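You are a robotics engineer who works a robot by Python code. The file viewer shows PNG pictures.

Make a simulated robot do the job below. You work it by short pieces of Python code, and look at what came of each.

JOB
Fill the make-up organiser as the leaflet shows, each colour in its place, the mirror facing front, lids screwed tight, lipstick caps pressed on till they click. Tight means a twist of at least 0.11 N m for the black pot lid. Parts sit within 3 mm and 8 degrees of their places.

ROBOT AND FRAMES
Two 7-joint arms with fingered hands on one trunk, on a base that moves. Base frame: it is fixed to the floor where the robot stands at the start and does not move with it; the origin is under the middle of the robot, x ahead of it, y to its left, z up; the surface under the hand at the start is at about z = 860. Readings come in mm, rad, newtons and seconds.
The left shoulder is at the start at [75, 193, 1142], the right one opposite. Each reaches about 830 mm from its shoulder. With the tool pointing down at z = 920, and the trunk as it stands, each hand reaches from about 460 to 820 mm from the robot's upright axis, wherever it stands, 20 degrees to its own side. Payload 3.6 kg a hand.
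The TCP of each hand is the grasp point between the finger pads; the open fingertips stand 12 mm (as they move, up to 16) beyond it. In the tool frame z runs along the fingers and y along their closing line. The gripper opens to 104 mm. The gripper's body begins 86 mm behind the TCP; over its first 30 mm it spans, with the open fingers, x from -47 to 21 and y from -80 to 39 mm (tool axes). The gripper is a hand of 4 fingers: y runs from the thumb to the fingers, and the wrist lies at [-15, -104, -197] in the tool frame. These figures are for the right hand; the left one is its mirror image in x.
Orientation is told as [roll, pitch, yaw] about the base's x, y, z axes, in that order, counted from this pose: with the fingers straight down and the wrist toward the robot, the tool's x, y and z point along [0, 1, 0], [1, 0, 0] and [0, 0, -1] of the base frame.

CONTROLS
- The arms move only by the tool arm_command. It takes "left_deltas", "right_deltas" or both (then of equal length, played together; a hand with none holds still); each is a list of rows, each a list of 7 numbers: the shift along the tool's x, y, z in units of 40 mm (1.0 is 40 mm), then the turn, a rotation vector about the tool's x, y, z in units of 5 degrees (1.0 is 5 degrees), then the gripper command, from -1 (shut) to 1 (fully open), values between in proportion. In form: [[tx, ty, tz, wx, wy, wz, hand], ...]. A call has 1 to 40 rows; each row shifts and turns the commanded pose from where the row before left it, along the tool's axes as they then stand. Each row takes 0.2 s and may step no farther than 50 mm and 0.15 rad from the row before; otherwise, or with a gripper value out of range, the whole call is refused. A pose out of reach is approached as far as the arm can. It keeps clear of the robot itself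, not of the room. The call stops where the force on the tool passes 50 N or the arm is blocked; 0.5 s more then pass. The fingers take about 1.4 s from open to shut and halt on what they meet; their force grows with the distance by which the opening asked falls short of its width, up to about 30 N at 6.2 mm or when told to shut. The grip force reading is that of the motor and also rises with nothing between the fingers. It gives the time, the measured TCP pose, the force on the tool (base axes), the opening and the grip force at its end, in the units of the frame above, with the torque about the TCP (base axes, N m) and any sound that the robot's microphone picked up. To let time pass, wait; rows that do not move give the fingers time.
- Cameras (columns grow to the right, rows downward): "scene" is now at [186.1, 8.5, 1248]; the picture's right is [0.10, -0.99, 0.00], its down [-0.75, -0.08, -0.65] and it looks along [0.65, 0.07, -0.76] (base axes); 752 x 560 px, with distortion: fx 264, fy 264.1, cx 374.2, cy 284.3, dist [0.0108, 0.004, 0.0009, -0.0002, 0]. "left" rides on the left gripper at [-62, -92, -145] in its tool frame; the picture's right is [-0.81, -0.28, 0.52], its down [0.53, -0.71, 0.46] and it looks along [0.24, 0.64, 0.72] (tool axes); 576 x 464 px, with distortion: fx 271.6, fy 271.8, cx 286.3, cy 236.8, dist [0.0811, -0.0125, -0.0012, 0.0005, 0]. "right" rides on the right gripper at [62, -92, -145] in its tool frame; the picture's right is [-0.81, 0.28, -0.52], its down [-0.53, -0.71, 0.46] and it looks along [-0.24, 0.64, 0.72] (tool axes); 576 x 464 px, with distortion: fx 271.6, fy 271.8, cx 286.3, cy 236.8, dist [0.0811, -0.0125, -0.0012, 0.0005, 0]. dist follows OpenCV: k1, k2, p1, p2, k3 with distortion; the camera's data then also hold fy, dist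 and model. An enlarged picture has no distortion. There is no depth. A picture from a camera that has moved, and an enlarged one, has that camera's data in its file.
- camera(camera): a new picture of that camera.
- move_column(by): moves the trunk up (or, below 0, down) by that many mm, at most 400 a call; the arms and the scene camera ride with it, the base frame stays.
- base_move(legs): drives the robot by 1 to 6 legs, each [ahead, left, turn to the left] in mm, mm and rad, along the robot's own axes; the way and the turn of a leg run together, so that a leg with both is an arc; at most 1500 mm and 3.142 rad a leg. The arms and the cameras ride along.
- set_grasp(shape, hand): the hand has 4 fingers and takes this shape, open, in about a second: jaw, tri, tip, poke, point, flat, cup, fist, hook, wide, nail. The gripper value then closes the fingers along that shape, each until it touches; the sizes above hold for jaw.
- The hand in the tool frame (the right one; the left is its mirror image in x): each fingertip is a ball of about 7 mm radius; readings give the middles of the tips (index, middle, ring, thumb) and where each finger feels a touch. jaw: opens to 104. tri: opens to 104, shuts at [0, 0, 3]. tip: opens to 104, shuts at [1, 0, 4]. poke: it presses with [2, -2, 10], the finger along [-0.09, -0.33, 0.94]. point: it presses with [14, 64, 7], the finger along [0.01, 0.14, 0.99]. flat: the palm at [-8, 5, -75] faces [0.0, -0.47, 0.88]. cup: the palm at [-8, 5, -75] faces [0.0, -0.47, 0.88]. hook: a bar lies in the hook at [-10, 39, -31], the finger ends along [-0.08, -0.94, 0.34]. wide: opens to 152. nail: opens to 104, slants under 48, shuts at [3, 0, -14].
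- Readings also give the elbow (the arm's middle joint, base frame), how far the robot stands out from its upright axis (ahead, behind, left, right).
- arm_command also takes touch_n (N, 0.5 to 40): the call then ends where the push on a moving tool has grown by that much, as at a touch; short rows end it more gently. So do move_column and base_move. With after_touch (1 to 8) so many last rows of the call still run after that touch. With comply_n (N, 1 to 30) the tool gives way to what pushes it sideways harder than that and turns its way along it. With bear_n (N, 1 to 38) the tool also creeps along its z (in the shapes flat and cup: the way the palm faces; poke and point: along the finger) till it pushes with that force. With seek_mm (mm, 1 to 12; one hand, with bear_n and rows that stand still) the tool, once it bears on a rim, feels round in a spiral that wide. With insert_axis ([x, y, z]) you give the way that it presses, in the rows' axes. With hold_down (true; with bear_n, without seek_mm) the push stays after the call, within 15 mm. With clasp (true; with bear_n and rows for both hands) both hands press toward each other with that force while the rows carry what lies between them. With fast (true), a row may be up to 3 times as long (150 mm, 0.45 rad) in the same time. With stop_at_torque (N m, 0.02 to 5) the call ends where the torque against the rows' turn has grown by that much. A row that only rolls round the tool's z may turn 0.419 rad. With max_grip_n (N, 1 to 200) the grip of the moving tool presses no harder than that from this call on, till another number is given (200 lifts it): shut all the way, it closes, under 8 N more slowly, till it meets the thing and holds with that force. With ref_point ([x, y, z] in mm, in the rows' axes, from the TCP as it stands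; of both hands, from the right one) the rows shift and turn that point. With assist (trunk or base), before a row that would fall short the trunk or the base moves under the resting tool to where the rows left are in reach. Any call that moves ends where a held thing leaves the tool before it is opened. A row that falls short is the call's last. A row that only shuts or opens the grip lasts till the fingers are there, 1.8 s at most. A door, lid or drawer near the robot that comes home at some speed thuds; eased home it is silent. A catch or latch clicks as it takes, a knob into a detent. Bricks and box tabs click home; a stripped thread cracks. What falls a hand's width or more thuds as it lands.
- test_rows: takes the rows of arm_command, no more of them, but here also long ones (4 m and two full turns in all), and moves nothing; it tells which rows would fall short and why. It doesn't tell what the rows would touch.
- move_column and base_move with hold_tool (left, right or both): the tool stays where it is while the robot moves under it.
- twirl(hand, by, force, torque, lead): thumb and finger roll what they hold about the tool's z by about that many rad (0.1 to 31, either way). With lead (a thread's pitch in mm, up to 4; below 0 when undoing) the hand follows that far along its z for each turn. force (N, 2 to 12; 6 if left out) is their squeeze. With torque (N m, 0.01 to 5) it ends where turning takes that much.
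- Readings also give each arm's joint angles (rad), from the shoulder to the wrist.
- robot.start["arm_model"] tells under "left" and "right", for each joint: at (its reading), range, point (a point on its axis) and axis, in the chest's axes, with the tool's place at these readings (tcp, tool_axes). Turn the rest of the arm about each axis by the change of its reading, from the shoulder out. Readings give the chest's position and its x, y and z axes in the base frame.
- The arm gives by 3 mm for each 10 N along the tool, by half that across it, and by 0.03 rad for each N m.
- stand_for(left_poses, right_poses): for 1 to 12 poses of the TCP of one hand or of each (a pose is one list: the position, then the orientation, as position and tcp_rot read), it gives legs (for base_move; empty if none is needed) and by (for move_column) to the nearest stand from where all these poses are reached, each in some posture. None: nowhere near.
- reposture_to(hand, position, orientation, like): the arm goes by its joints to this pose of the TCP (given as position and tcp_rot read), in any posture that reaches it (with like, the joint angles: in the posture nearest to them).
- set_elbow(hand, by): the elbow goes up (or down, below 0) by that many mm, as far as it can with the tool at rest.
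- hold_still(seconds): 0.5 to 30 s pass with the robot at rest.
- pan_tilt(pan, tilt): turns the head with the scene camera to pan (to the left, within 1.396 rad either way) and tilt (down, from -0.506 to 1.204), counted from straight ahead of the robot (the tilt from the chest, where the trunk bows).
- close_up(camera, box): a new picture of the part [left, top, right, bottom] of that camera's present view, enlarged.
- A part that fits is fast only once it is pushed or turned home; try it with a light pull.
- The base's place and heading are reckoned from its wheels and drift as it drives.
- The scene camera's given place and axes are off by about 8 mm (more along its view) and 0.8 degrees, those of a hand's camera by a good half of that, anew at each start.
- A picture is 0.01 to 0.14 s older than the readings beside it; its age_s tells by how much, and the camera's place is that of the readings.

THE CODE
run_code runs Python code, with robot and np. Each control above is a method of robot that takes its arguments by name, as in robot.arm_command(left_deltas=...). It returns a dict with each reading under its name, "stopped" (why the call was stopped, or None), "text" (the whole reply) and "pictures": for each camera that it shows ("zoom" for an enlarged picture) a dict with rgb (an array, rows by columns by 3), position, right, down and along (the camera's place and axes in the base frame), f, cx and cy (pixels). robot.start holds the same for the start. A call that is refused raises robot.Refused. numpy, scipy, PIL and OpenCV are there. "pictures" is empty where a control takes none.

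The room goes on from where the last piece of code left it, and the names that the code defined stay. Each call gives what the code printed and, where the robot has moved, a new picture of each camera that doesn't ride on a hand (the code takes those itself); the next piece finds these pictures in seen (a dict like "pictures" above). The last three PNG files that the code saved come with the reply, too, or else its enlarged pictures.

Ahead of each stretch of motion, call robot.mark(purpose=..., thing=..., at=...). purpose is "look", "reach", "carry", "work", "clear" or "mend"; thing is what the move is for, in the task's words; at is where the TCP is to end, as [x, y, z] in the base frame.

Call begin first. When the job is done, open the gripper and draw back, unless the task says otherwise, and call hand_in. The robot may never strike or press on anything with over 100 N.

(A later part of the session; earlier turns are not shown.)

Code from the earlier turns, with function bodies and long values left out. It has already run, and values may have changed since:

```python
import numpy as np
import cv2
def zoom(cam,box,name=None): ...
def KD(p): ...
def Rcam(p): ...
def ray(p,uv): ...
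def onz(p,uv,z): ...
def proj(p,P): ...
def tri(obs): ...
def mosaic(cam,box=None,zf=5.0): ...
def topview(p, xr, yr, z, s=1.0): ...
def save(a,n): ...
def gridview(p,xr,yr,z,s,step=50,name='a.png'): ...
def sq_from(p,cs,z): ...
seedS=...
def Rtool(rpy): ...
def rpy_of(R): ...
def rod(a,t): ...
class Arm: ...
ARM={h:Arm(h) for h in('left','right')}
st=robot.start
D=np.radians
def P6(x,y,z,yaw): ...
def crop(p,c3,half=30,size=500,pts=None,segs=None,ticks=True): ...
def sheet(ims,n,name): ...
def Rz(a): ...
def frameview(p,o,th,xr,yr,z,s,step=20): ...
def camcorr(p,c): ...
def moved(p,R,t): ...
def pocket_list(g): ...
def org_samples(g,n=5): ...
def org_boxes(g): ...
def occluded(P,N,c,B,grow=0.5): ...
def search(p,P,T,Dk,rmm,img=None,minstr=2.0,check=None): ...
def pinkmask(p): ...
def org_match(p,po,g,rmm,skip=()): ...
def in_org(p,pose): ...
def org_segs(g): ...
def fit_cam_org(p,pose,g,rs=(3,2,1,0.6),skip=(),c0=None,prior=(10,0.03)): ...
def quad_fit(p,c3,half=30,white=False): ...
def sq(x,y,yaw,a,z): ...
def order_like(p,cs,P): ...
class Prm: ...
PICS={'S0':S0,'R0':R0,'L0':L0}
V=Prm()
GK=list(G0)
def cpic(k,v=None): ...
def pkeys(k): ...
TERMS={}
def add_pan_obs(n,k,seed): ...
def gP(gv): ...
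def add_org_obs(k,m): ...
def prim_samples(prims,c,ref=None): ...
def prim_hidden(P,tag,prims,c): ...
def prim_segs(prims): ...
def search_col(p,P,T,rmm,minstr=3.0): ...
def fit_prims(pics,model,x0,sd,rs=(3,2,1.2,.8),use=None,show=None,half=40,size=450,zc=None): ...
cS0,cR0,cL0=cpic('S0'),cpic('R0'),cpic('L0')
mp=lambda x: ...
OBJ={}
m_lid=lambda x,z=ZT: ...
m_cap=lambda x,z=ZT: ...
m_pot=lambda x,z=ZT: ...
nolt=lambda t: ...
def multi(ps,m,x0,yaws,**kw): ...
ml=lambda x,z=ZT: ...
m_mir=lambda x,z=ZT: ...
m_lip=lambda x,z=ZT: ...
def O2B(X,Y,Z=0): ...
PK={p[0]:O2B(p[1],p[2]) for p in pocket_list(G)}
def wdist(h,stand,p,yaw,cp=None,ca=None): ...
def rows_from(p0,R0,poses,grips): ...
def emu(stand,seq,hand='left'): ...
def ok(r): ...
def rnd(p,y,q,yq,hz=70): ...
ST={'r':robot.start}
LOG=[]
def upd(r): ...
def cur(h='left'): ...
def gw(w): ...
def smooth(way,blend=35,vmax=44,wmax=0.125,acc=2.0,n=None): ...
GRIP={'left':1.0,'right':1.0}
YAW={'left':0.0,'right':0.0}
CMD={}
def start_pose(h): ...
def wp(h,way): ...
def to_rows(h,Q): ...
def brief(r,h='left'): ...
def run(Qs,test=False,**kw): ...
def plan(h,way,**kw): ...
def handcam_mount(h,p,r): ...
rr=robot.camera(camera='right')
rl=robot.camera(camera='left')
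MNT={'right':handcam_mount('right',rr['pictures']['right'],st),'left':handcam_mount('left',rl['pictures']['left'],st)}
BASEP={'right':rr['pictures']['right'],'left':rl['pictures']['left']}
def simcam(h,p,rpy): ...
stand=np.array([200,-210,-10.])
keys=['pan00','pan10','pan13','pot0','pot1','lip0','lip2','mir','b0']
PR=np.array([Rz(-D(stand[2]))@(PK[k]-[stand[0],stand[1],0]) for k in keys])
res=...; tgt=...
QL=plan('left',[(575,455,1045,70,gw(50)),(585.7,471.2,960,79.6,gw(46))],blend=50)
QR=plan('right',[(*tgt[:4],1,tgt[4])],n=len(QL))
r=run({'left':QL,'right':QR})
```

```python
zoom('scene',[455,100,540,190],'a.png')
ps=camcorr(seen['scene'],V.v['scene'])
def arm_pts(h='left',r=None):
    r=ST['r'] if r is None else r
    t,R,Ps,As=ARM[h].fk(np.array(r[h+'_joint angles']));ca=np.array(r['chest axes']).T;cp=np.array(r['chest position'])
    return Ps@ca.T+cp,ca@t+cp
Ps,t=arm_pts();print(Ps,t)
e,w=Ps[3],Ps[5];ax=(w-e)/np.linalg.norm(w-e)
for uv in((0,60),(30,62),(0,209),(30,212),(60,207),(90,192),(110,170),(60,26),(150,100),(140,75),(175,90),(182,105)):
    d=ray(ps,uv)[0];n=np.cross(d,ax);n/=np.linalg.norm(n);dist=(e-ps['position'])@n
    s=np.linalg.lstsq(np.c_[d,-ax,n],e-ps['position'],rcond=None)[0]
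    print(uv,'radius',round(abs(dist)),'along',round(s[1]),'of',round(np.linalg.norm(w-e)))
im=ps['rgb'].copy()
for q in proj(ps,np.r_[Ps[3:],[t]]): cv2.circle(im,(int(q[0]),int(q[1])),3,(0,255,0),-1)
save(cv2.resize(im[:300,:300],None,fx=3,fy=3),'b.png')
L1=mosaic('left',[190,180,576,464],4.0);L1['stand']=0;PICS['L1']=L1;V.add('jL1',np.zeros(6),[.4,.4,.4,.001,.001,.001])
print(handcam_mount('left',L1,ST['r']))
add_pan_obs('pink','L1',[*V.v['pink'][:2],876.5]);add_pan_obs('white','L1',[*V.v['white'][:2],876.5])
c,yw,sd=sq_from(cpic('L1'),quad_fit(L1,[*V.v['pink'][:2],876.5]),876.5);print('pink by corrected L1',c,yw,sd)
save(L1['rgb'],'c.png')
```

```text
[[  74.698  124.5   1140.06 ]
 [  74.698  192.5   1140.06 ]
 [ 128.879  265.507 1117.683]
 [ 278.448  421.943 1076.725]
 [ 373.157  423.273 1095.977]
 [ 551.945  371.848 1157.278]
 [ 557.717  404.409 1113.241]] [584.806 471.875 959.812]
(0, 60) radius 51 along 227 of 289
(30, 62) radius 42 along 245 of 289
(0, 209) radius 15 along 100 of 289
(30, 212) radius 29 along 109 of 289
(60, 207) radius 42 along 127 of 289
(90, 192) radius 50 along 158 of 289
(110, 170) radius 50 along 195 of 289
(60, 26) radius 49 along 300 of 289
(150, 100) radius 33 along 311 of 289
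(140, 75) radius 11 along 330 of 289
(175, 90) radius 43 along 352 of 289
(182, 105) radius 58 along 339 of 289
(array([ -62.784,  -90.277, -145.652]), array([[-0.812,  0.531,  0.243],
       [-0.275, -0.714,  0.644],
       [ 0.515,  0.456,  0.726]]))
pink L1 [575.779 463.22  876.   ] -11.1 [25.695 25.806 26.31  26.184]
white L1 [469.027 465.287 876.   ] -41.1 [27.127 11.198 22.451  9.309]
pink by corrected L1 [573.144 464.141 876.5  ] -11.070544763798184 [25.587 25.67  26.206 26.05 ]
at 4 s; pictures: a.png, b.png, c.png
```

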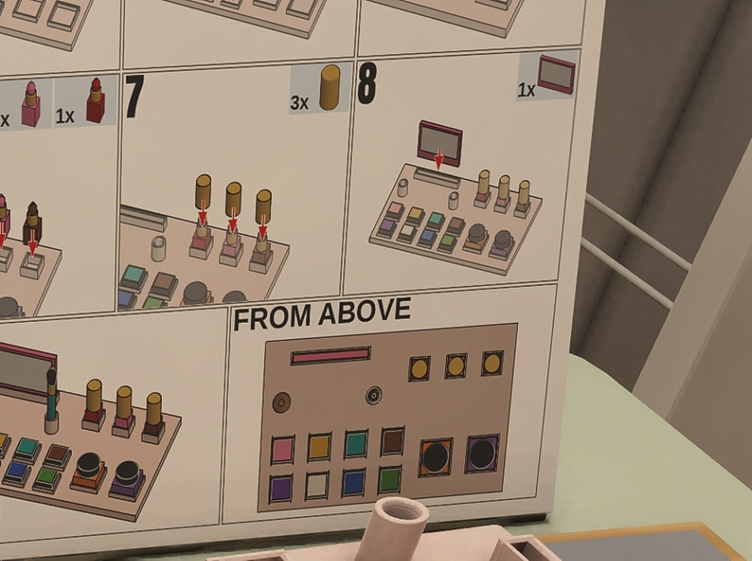

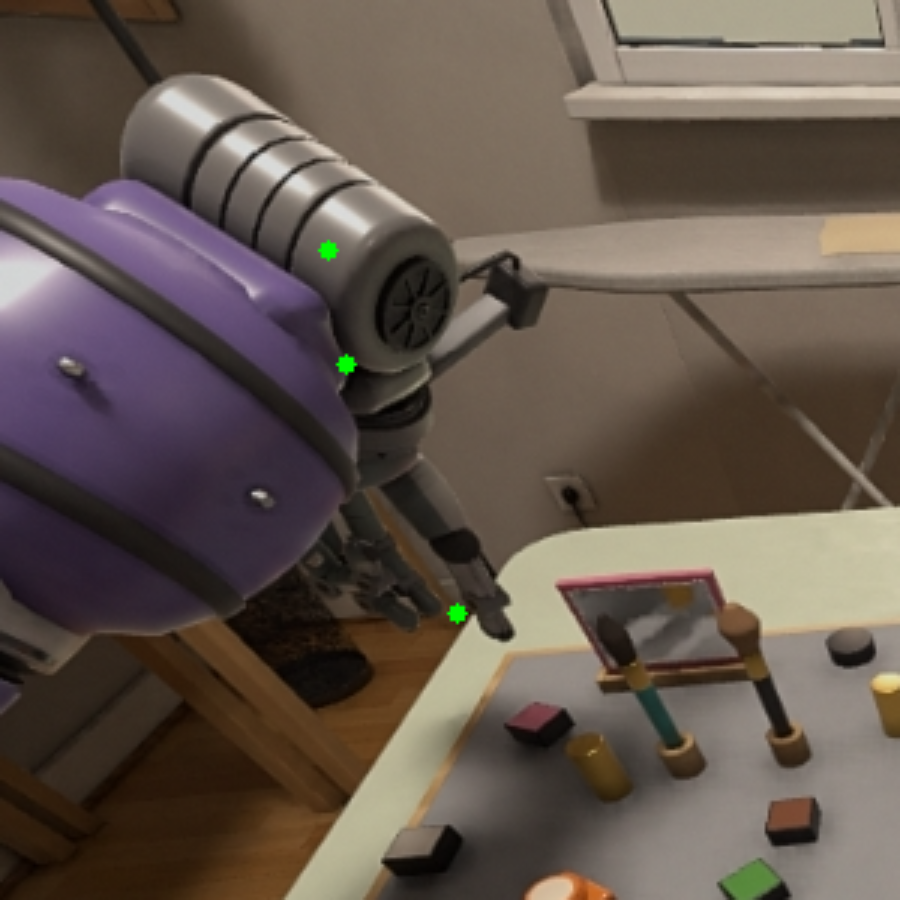

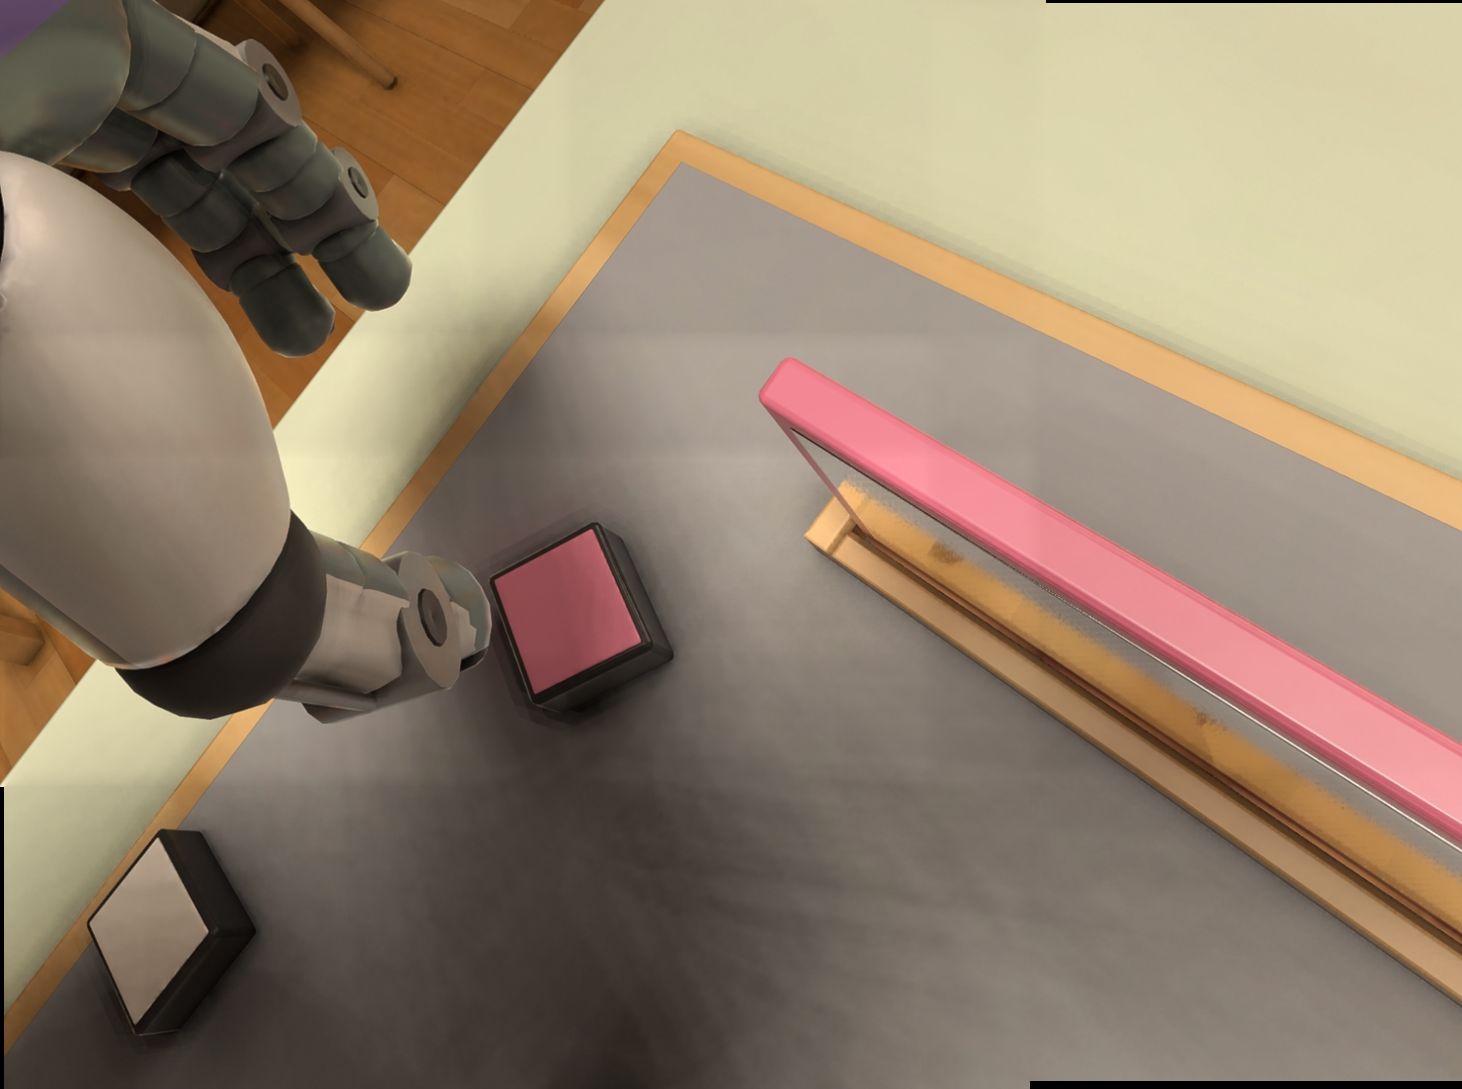

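```python
del TERMS['white','L1']
w0=onz(L1,[(150,930)],876)[0];add_pan_obs('white','L1',w0)
def addpic(k,p,stand=0):
    p['stand']=stand;PICS[k]=p;V.add('j'+k,np.zeros(6),[.4,.4,.4,.001,.001,.001]);p['rd']=dict(ST['r']);return p
S1=addpic('S1',mosaic('scene',[110,165,640,330],5.5))
R1=addpic('R1',mosaic('right',[0,0,300,330],4.0))
for n,s in seedS.items():
    if n not in('pink','white'): add_pan_obs(n,'S1',[*s,860])
def org_obs(k,rs=(3,2,1,.6),skip=()):
    c,n,e,m=fit_cam_org(cpic(k),V.v['org'],dict(zip(GK,V.v['g'])),rs=rs,skip=skip);print(k,'org',c,n,round(e,3));add_org_obs(k,m);return c,m
c,m=org_obs('S1');c2,m2=org_obs('R1',rs=(6,4,3,2,1,.6))
def solve(fix=('stand0',),it=10,show=('scene','left','right','org','pantop')):
    V.solve(list(TERMS.values()),[k for k in V.v if k not in fix],it=it)
    for k in show: print(k,V.v[k],'+-',V.err.get(k))
    print({k:round(float(np.median(np.abs(r))),2) for k,r in zip(TERMS,V.res) if np.median(np.abs(r))>0.8})
solve(show=[k for k in V.v if k not in('g','stand0')])
def tips(h='left',r=None):
    r=ST['r'] if r is None else r
    return np.array(r[h+'_fingertips'])@Rtool(r[h+'_tcp_rot']).T+r[h+'_position']
def ballsegs(p,C,rad=7):
    S=[];a=np.linspace(0,2*np.pi,33)
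    for c in C:
        v=c-p['position'];v/=np.linalg.norm(v);e1=np.cross(v,[0,0,1.]);e1/=np.linalg.norm(e1);e2=np.cross(v,e1)
        S.append(c+rad*(np.cos(a)[:,None]*e1+np.sin(a)[:,None]*e2))
    return S
T=tips()
sheet([crop(q,cur()[0],50,600,segs=ballsegs(q,T)) for q in(L1,cpic('L1'),cpic('S1'))],3,'a.png')
save(crop(camcorr(in_org(cpic('R1'),V.v['org']),np.zeros(6)),[0,0,0],190,900,pts=m2[1],segs=org_segs(dict(zip(GK,V.v['g'])))),'b.png')
```

```text
white L1 [450.15  463.964 876.   ] 13.5 [26.378 27.33  21.446 22.194]
brown S1 [518.591 258.623 876.   ] 14.6 [25.404 25.719 25.48  26.002]
green S1 [461.239 260.925 876.   ] -37.5 [25.74  25.354 25.59  25.4  ]
blue S1 [703.461 208.5   876.   ] -30.8 [25.698 25.184 25.061 25.432]
purple S1 [730.976 139.149 876.   ] -38.3 [25.761 25.277 25.07  25.363]
teal S1 [687.796  95.245 876.   ] 18.6 [25.284 25.335 25.291 25.486]
yellow S1 [783.925  -2.091 876.   ] 36.2 [25.609 25.797 25.751 26.037]
S1 org [ 0.052 -0.01   0.111 -0.     0.     0.   ] 550 0.019
R1 org [ 5.614  8.694 -7.386  0.004 -0.003 -0.001] 37 0.019
scene [ 2.378 -2.069  1.231 -0.003 -0.002 -0.007] +- [1.273 1.386 1.356 0.001 0.002 0.002]
left [-0.251 -0.643  2.84  -0.001 -0.001 -0.006] +- [1.109 1.042 1.255 0.002 0.002 0.002]
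right [-3.153 -2.556  4.605  0.011  0.001  0.001] +- [1.358 1.256 1.443 0.001 0.001 0.002]
org [ 690.915 -264.058  887.268    3.471] +- [1.697 1.005 1.816 0.002]
pantop [886.62   12.313] +- [1.819 0.029]
jS0 [-0.018  0.021 -0.034  0.    -0.    -0.   ] +- [0.298 0.288 0.285 0.001 0.001 0.001]
jR0 [ 0.075 -0.39   0.344  0.001  0.001  0.   ] +- [0.39  0.353 0.384 0.001 0.001 0.001]
jL0 [-0.039 -0.026 -0.16  -0.    -0.     0.   ] +- [0.381 0.38  0.375 0.001 0.001 0.001]
pink [578.885 460.496  -0.181] +- [0.61  0.644 0.004]
white [460.957 462.053   0.246] +- [0.538 0.551 0.003]
brown [508.077 249.459   0.264] +- [0.705 0.528 0.003]
green [452.719 251.443  -0.649] +- [0.648 0.538 0.003]
blue [686.957 201.807  -0.534] +- [1.041 0.651 0.004]
purple [714.166 134.943  -0.663] +- [1.188 0.704 0.003]
teal [673.024  92.296   0.334] +- [1.185 0.708 0.003]
yellow [766.675  -1.325   0.642] +- [1.507 0.857 0.003]
jL1 [ 0.033  0.009  0.197  0.     0.    -0.   ] +- [0.383 0.381 0.375 0.001 0.001 0.001]
jS1 [ 0.042 -0.041  0.04  -0.    -0.    -0.   ] +- [0.298 0.288 0.286 0.001 0.001 0.001]
jR1 [-0.156  0.325 -0.284 -0.    -0.    -0.   ] +- [0.393 0.36  0.387 0.001 0.001 0.001]
{('pink', 'S0'): 0.94, ('yellow', 'R0'): 1.08, ('yellow', 'L0'): 1.08, ('white', 'L1'): 2.47}
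at 4 s; pictures: a.png, b.png
```

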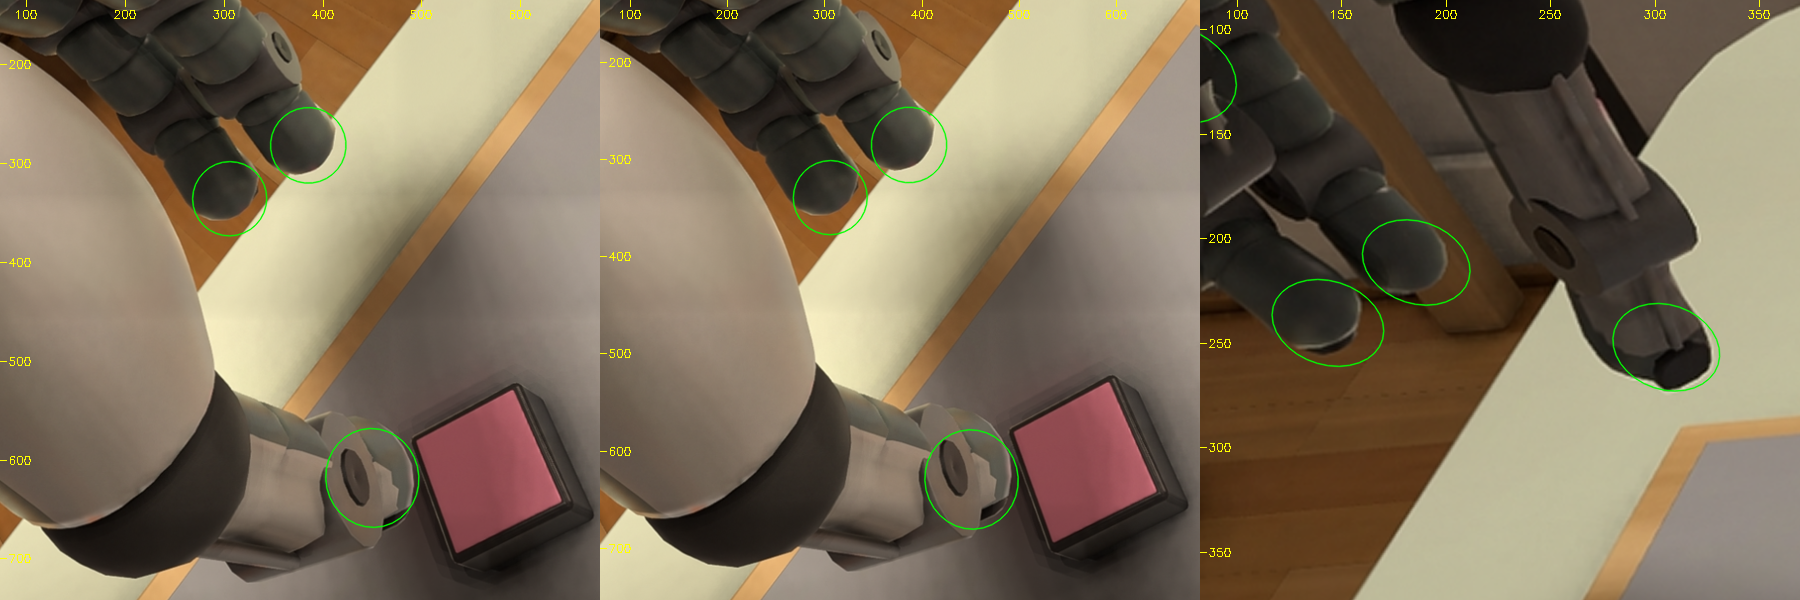

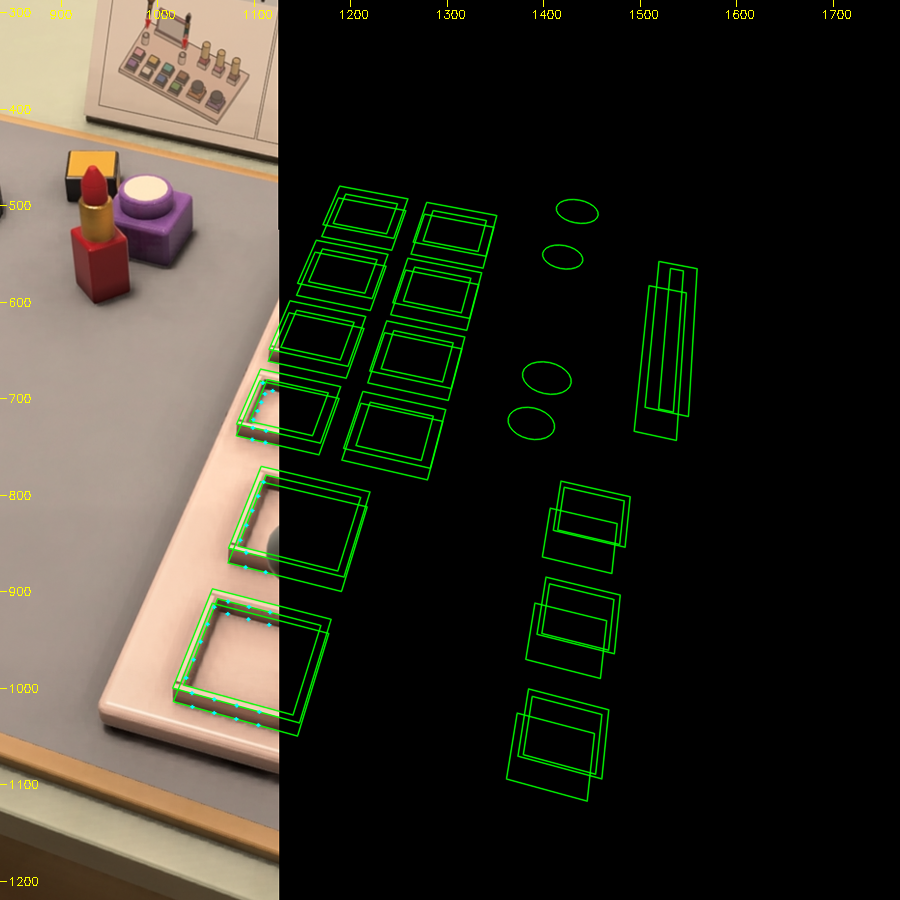

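```python
R1=addpic('R1',mosaic('right',[0,0,500,400],4.0))
def pan_obs(n,k):
    q=cpic(k); uv=proj(q,[*V.v[n][:2],V.v['pantop'][0]]); seed=onz(PICS[k],uv,876)[0]
    if np.linalg.norm(proj(PICS[k],seed)-uv)>1: return
    try: add_pan_obs(n,k,seed)
    except Exception as e: print(n,k,'none')
for n in('yellow','teal','purple','blue','brown','green'): pan_obs(n,'R1')
c2,m2=org_obs('R1',rs=(3,2,1,.6))
del TERMS['white','L1']
solve()
# mat: inner edge of its border
zt=V.v['pantop'][0]-15.5
print(onz(cpic('L1'),[(681,163)],zt))
save(frameview(cpic('S0'),(600,0),D(15-90),(-520,560),(-230,260),zt,1.6,step=50),'a.png')
save(cv2.resize(R1['rgb'],None,fx=.6,fy=.6,interpolation=cv2.INTER_AREA),'b.png')
```

```text
yellow R1 [771.272   0.406 876.   ] 42.4 [26.709 18.196 25.521 26.461]
teal R1 [675.052  95.686 876.   ] 19.0 [25.332 24.868 25.087 25.133]
purple R1 [716.508 138.373 876.   ] -38.2 [24.605 25.267 25.125 25.039]
blue R1 [688.657 206.372 876.   ] -31.1 [24.682 25.214 24.669 25.187]
brown R1 [506.887 257.908 876.   ] 15.4 [25.462 25.252 25.27  25.357]
green R1 [450.176 260.982 876.   ] -37.7 [25.173 25.78  25.204 25.585]
R1 org [-0.177  0.522 -0.553  0.    -0.    -0.002] 213 0.025
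scene [ 2.174 -1.791  1.559 -0.003 -0.002 -0.007] +- [0.833 1.188 1.135 0.001 0.001 0.001]
left [-0.221 -0.48   2.97  -0.001 -0.001 -0.005] +- [0.878 0.919 1.017 0.001 0.002 0.001]
right [-3.692 -2.355  4.759  0.011  0.001  0.   ] +- [1.118 1.19  1.037 0.001 0.001 0.001]
org [ 690.707 -263.691  886.748    3.471] +- [1.194 0.869 1.252 0.001]
pantop [886.296  12.32 ] +- [1.24  0.021]
{('pink', 'S0'): 0.92, ('yellow', 'R0'): 0.99, ('yellow', 'L0'): 0.89, ('yellow', 'R1'): 1.93}
[[662.25  538.402 870.796]]
at 4 s; pictures: a.png, b.png
```

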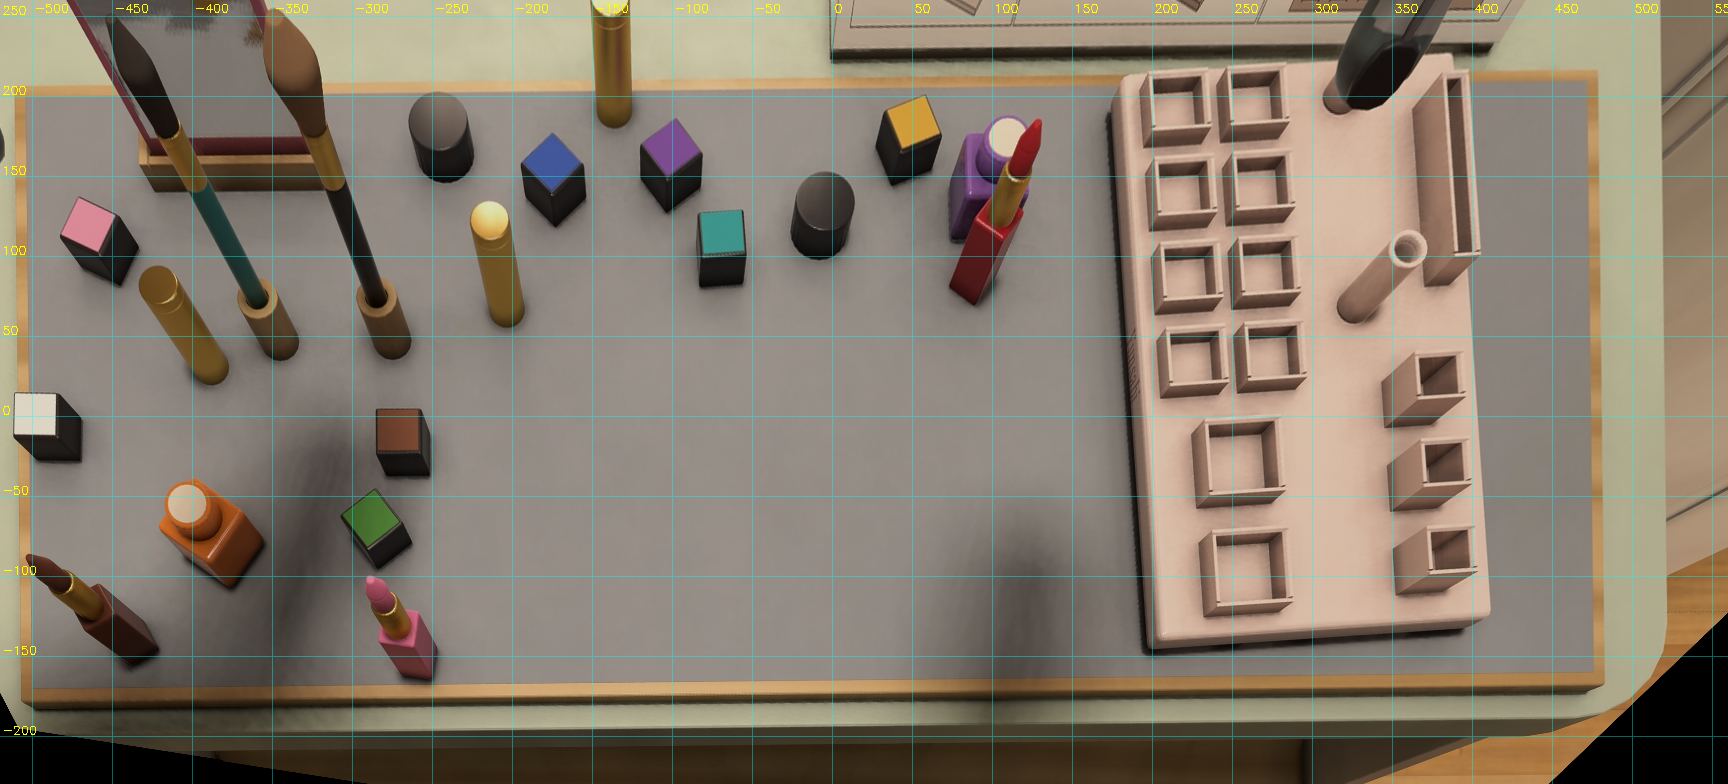

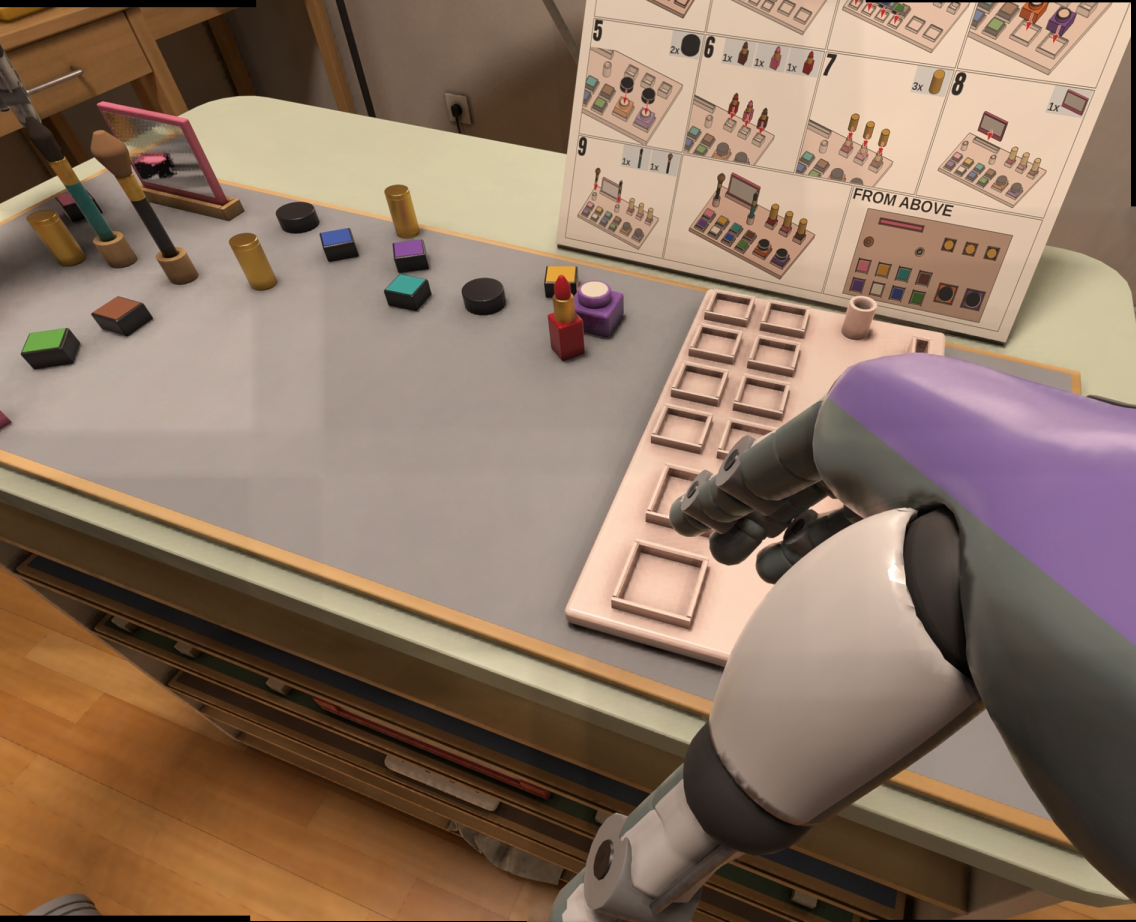

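```python
del TERMS['yellow','R1']
c=Rz(D(-75))@[-13.5,20,0]+[600,0,0]
V.add('mat',[c[0],c[1],zt,D(-74.4),488.5,185],[20,20,20,.1,20,20])
def mat_samples(m,n=60):
    P=[];T=[];Dk=[]
    for a,b in((1,0),(-1,0),(0,1),(0,-1)):
        t=np.array([-b,a,0.]);ln=m[5] if a else m[4];s=np.linspace(-.99,.99,int(n*(1 if a else 2.5)))
        P.append(np.array([a*m[4],b*m[5],0])+s[:,None]*t*ln);T.append(np.tile(t,(len(s),1)));Dk.append(np.tile([-a,-b,0.],(len(s),1)))
    R=Rz(m[3]);return np.vstack(P)@R.T+m[:3],np.vstack(T)@R.T,np.vstack(Dk)@R.T
def mat_obs(k,r=2):
    q=cpic(k);P,T,Dk=mat_samples(V.v['mat']);im=q['rgb'].astype(np.float32);ch=im[...,0]-im[...,2]
    tgt,n,ok,sc=search(q,P,T,Dk,r,img=ch,minstr=3)
    H,W=ch.shape
    def col(off):
        u=np.clip(np.round(tgt+n*(off*sc[:,None]*0.6+np.sign(off)*1.5)).astype(int),0,[W-1,H-1]);return im[u[:,1],u[:,0]]+1
    a,b=col(-2.0),col(3.0)
    ok&=(a[:,0]/a[:,2]>1.6)&(a[:,0]/a[:,1]<1.5)&(b[:,0]/b[:,2]<1.35)&(b[:,0]>45)
    idx=np.where(ok)[0];tgt,n,sc=tgt[ok],n[ok],sc[ok]
    TERMS['mat',k]=(pkeys(k)+['mat'],lambda v:((proj(cpic(k,v),mat_samples(v['mat'])[0][idx])-tgt)*n).sum(1)/sc/0.3)
    return len(idx)
for r in(3,1.2):
    print([mat_obs(k,r) for k in PICS]);solve(show=('scene','left','right','org','pantop','mat','pink','white'))
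print({k:round(float(np.median(np.abs(r))),2) for k,r in zip(TERMS,V.res) if k[0]=='mat' and len(r)})
print(dict(zip(GK,V.v['g'].round(2).tolist())))
for k in PICS: print(k,V.v['j'+k])
```

```text
[352, 169, 109, 52, 257, 201]
scene [ 2.073 -2.348  1.573 -0.003 -0.002 -0.007] +- [0.756 1.11  1.053 0.001 0.001 0.001]
left [ 0.02  -0.484  2.878 -0.001 -0.002 -0.005] +- [0.775 0.862 0.91  0.001 0.001 0.001]
right [-3.526 -2.942  4.651  0.011  0.001  0.   ] +- [1.048 1.095 0.959 0.001 0.001 0.001]
org [ 690.924 -263.438  887.471    3.471] +- [1.172 0.836 1.133 0.001]
pantop [886.879  12.309] +- [1.128 0.02 ]
mat [615.698  18.918 871.525  -1.298 487.687 184.814] +- [0.751 0.616 1.134 0.001 0.686 0.263]
pink [578.637 460.459  -0.181] +- [0.54  0.557 0.004]
white [460.917 461.99    0.245] +- [0.508 0.529 0.003]
{('pink', 'S0'): 1.15, ('yellow', 'R0'): 1.03, ('yellow', 'L0'): 1.06}
[350, 170, 111, 53, 260, 200]
scene [ 2.064 -2.35   1.567 -0.003 -0.002 -0.007] +- [0.756 1.11  1.053 0.001 0.001 0.001]
left [ 0.022 -0.482  2.87  -0.001 -0.002 -0.005] +- [0.775 0.861 0.91  0.001 0.001 0.001]
right [-3.532 -2.943  4.64   0.011  0.001  0.   ] +- [1.048 1.095 0.959 0.001 0.001 0.001]
org [ 690.918 -263.438  887.48     3.471] +- [1.172 0.835 1.133 0.001]
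pantop [886.888  12.309] +- [1.128 0.02 ]
mat [615.693  18.915 871.535  -1.298 487.684 184.812] +- [0.751 0.616 1.134 0.001 0.686 0.263]
pink [578.636 460.455  -0.181] +- [0.54  0.557 0.004]
white [460.916 461.986   0.245] +- [0.508 0.529 0.003]
{('pink', 'S0'): 1.15, ('yellow', 'R0'): 1.03, ('yellow', 'L0'): 1.07}
{('mat', 'S0'): 0.04, ('mat', 'R0'): 0.04, ('mat', 'L0'): 0.05, ('mat', 'L1'): 0.06, ('mat', 'S1'): 0.05, ('mat', 'R1'): 0.11}
{'px': -148.7, 'pdx': 50.08, 'py': -24.3, 'pdy': 46.08, 'pa': 18.1, 'pb': 13.76, 'ph': 6.85, 'ox': 64.35, 'odx': 65.12, 'oy': -49.05, 'oa': 22.44, 'ob': 19.44, 'oh': 8.92, 'lx': 32.98, 'ldx': 50.08, 'ly': 57.37, 'la': 13.26, 'lb': 11.59, 'lh': 15.94, 'mx': -89.4, 'my': 82.5, 'ma': 53.05, 'ma2': 8.89, 'mb': 50.92, 'mb2': 3.01, 'mh': 13.91, 'ch': 1.13, 'b0x': -152.78, 'b1x': -27.62, 'by': 30.77, 'br': 10.15, 'bh': 25.67}
S0 [ 0.003  0.03  -0.045  0.    -0.    -0.   ]
R0 [ 0.072 -0.413  0.394  0.     0.     0.001]
L0 [ 0.013  0.026 -0.108  0.     0.    -0.   ]
L1 [-0.013 -0.039  0.145 -0.    -0.     0.   ]
S1 [ 0.017 -0.053  0.052 -0.     0.    -0.   ]
R1 [-0.162  0.338 -0.333  0.    -0.    -0.001]
at 4 s; pictures: none, as the robot has not moved
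```

```python
ZT=float(V.v['mat'][2])
def rescale(x):  # old estimate -> new, by the ray of the first scene picture
    return list(onz(cpic('S0'),proj(cS0,[x[0],x[1],875]),ZT+14)[0][:2])+list(x[2:])
OBJ['brushK']=[579,281.5];OBJ['brushT']=[561,351];OBJ['mirror']=[659,400,D(15)]
OBJ={k:rescale(v) for k,v in OBJ.items()}
C={k:cpic(k) for k in PICS}
ims=[]
m=lambda x:[('b',x[0],x[1],x[2],x[3],x[3],x[4],x[5])]
x,e,im=fit_prims([C['L1'],C['S0']],m,[*V.v['pink'],13.6,ZT,ZT+15],[1,1,.02,2,1,1],rs=(1,.7,.5),half=28);print('pink',x,e);ims+=im
x,e,im=fit_prims([C[k] for k in('S0','R0','L0','R1')],m,[*V.v['teal'],13.6,ZT,ZT+15],[1,1,.02,2,1,1],rs=(1,.7,.5),half=28);print('teal',x,e)
m=lambda x:[('c',x[0],x[1],x[2],x[3],x[4])]
x,e,im=fit_prims([C[k] for k in('S0','R0','L0','R1')],m,[*OBJ['lidA'],18,ZT,ZT+13.5],[5,5,3,3,3],half=30);print('lid',x,e)
x,e,im=fit_prims([C[k] for k in('S0','R0','L0','R1')],m,[*OBJ['capA'],11,ZT,ZT+40.5],[5,5,3,3,3],half=30);print('cap',x,e)
x,e,im=fit_prims([C[k] for k in('S0','R0','L0','R1')],mp,[*OBJ['potP'],18,ZT,ZT+22,13.8,ZT+30],[5,5,.2,2,2,3,2,3],rs=(2,1,.7));print('pot',x,e)
ml=lambda x:[('b',x[0],x[1],x[2],x[3],x[3],ZT+.3,ZT+x[4]),('c',x[0],x[1],x[5],ZT+x[4],ZT+x[6]),('c',x[0],x[1],6.1,ZT+x[6],ZT+58)]
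x,e,im=fit_prims([C[k] for k in('S0','R0','L0','R1')],ml,[*OBJ['lipR'],10.1,32,8,50],[2,2,.1,.5,1,.5,1],rs=(1.5,1,.7,.5),half=45,use=nolt);print('lip',x,e)
m_mir=lambda x:[('b',x[0],x[1],x[2],x[3],x[4],ZT+14,ZT+x[5])]
x,e,im=fit_prims([C[k] for k in('L1','S1','R1')],m_mir,[*OBJ['mirror'],3.5,50,78],[3,3,.05,1,2,3],rs=(4,3,2,1),half=80,use=lambda t:t[1]!='bot');print('mirror',x,e);ims+=im;OBJ['mirror']=list(x[:3]);MIRD=x[3:]
print('black tip',tri([(C['S0'],(926,234)),(C['L0'],(319,869))]),tri([(C['S0'],(1021,464)),(C['L0'],(459,1002))]))
print('teal holder top',tri([(C['S0'],(823,484)),(C['L0'],(319,1136))]),tri([(C['S0'],(739,332)),(C['L0'],(205,1070))]))
print(OBJ)
sheet(ims,3,'a.png')
```

```text
pink [578.599 460.507  -0.18   13.515 872.016 885.967] 0.12893974011597564
teal [672.861  92.741   0.337  13.581 871.947 886.391] 0.1798129522949309
lid [709.361  38.158  17.845 871.797 885.005] 0.02080865098127294
cap [749.036 181.022  10.998 871.61  912.077] 0.008474762337966535
pot [746.607 -55.017   0.295  18.004 870.498 893.465  13.803 900.844] 0.1627116777639085
lip [701.975 -61.856  -0.388  10.109  31.892   7.951  49.986] 0.19888359592326837
mirror [651.304 393.42    0.257   3.801  50.71   80.162] 0.2781445530089167
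black tip (array([575.011, 277.652, 988.832]), [0.16, 0.16]) (array([573.01 , 277.063, 894.043]), [0.61, 0.61])
teal holder top (array([553.549, 342.939, 895.406]), [0.12, 0.12]) (array([557.888, 346.484, 958.065]), [0.05, 0.05])
{'lidA': [np.float64(709.1039375232731), np.float64(38.16186527756417)], 'capA': [np.float64(748.7642343496184), np.float64(180.95944764296905)], 'potP': [np.float64(746.2602817465784), np.float64(-54.95152312125427), 0.298], 'lipR': [np.float64(701.8631796204429), np.float64(-61.87844325629671), np.float64(-0.39533151748384093)], 'lidB': [np.float64(695.0293967246298), np.float64(275.60454092241855)], 'capB': [np.float64(611.2446924643624), np.float64(213.48622640411207)], 'capC': [np.float64(528.7935250642697), np.float64(382.29321452223667)], 'potO': [np.float64(421.2856948867112), np.float64(343.96341999166134), np.float64(-0.33222605229355456)], 'lipP': [np.float64(385.12669345408085), np.float64(209.35910595398576), np.float64(0.035132343869163626)], 'lipB': [np.float64(349.9225976672012), np.float64(380.10104485641324), np.float64(-0.8949650539778725)], 'mirror': [np.float64(651.3035821348744), np.float64(393.41975162790317), np.float64(0.2574544906269359)], 'brushK': [np.float64(573.15689784596), np.float64(277.03702388301326)], 'brushT': [np.float64(555.3868619569123), np.float64(344.0564806602373)]}
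at 4 s; pictures: a.png
```

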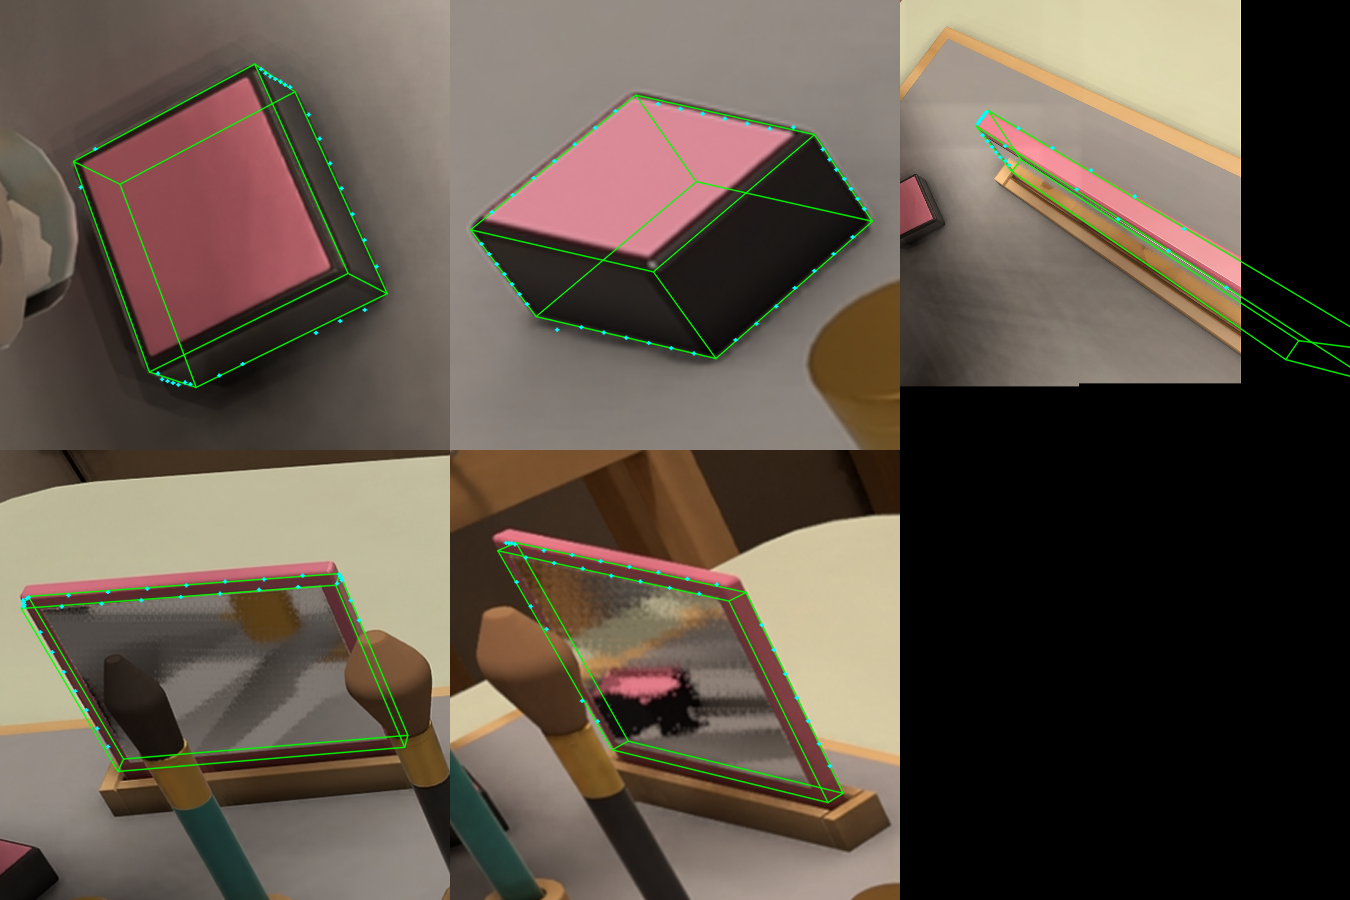

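```python
src='''
MS={'left':[],'right':[]}
def mount(h='left'):
    S=list(MS[h]); M=np.diag([-1,1,1.]); o='right' if h=='left' else 'left'
    S+=[(M@t,M@R@M) for t,R in MS[o]]
    t0=np.array([-62. if h=='left' else 62,-92,-145])
    t=(sum(s[0] for s in S)+4*t0)/(len(S)+4)
    U_,_,Vt=np.linalg.svd(sum(s[1] for s in S)); return t,U_@Vt
MFIX={}
def pose_of(p,h='left'):
    t,R=MFIX.get(h) or mount(h); Rt=Rcam(p)@R.T; return p['position']-Rt@t,Rt
TP={}
def sync(h='left',new=True):
    p=robot.camera(camera=h)['pictures'][h]
    if new: MS[h].append(handcam_mount(h,p,ST['r']))
    t,Rt=pose_of(p,h); TP[h]=(t,rpy_of(Rt)); return p
def cur(h='left'):
    if h in TP: return TP[h][0].copy(),TP[h][1].copy()
    r=ST['r']; return np.array(r[h+'_position'],float),np.array(r[h+'_tcp_rot'],float)
def run(Qs,test=False,**kw):
    rows={h+'_deltas':to_rows(h,Q) for h,Q in Qs.items()}
    if test:
        r=robot.test_rows(**rows); return [(k,v) for k,v in r.items() if 'short' in k] or 'ok'
    r=robot.arm_command(**rows,**kw); upd(r); TP.clear()
    for h,Q in Qs.items():
        GRIP[h]=Q[-1,6];YAW[h]=Q[-1,5];CMD[h]=Q[-1].copy(); sync(h); brief(r,h)
        s=start_pose(h); e=s-Q[-1]; print('    true',s[:3].round(1),np.degrees(s[3:6]).round(2),'off the aim by',e[:3].round(1),np.degrees(e[3:6]).round(2),'rows',len(Q),'elbow',r[h+'_elbow'],'q',r[h+'_joint angles'])
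    LOG.append((Qs,kw,{k:v for k,v in r.items() if k!='pictures'}))
    return r
def brief(r,h='left'):
    print('t',r.get('t'),'stop:',r.get('stopped'),'|',h,'F',r[h+'_wrist_force'],'T',r[h+'_torque'],'w',r[h+'_grip_width'],'gf',r[h+'_grasp_force'],'tips',r[h+'_fingertips'])
    ex={k:v for k,v in r.items() if k not in robot.start and 'joints allow' not in k}
    if ex: print('   ',ex)
def grip(g,h='left',n=1,**kw):
    s=start_pose(h); Q=np.tile(s,(n,1)); Q[:,6]=g; return run({h:Q},**kw)
'''
exec(src); open('lib5.py','w').write(src)
MS['left'].append(MNT['left']);MS['right'].append(MNT['right'])
sync('left');sync('right');print(mount('left'),TP)
Q=plan('left',[(578.6,460.5,935,79.7,gw(42)),(578.6,460.5,887,79.7,gw(42))],blend=15,vmax=25)
print(Q.round(2));print(run({'left':Q},test=True))
robot.mark(purpose='reach',thing='pink eyeshadow pan',at=[578.6,460.5,887])
r=run({'left':Q})
def hz(half=60,name=None,h='left'):
    return zoom(h,[287-half*1.24,300-half,287+half*1.24,300+half],name)
L2=addpic('L2',mosaic('left',[190,180,576,464],4.0))
save(L2['rgb'],'a.png')
```

```text
(array([ -61.981,  -91.634, -144.65 ]), array([[-0.811,  0.532,  0.244],
       [-0.275, -0.714,  0.644],
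       [ 0.517,  0.455,  0.725]])) {'left': (array([585.374, 472.096, 960.717]), array([ 0.002, -0.001,  1.39 ])), 'right': (array([ 442.549, -329.053, 1041.42 ]), array([0.523, 0.089, 0.348]))}
[[584.26 470.19 956.48   0.    -0.     1.39  -0.13]
 [581.01 464.62 943.69   0.    -0.     1.39  -0.16]
 [578.71 460.69 925.21   0.    -0.     1.39  -0.19]
 [578.6  460.5  906.11   0.     0.     1.39  -0.19]
 [578.6  460.5  891.78   0.     0.     1.39  -0.19]
 [578.6  460.5  887.     0.     0.     1.39  -0.19]]
ok
t 6.1 stop: None | left F [0.0, -0.1, 0.2] T [0.01, 0.02, -0.04] w 41.4 gf 0.0 tips [[-8.7, 28.0, 3.8], [9.4, 27.8, 4.0], [24.9, -7.2, -54.8], [0.3, -28.7, 2.8]]
    true [579.4 458.3 886.6] [ 0.25 -0.   79.59] off the aim by [ 0.8 -2.2 -0.4] [ 0.25 -0.   -0.11] rows 6 elbow [266.6, 422.3, 1044.6] q [1.545, 0.895, -0.873, 1.365, 0.534, -1.789, 1.58]
at 6 s; pictures: scene, a.png
```

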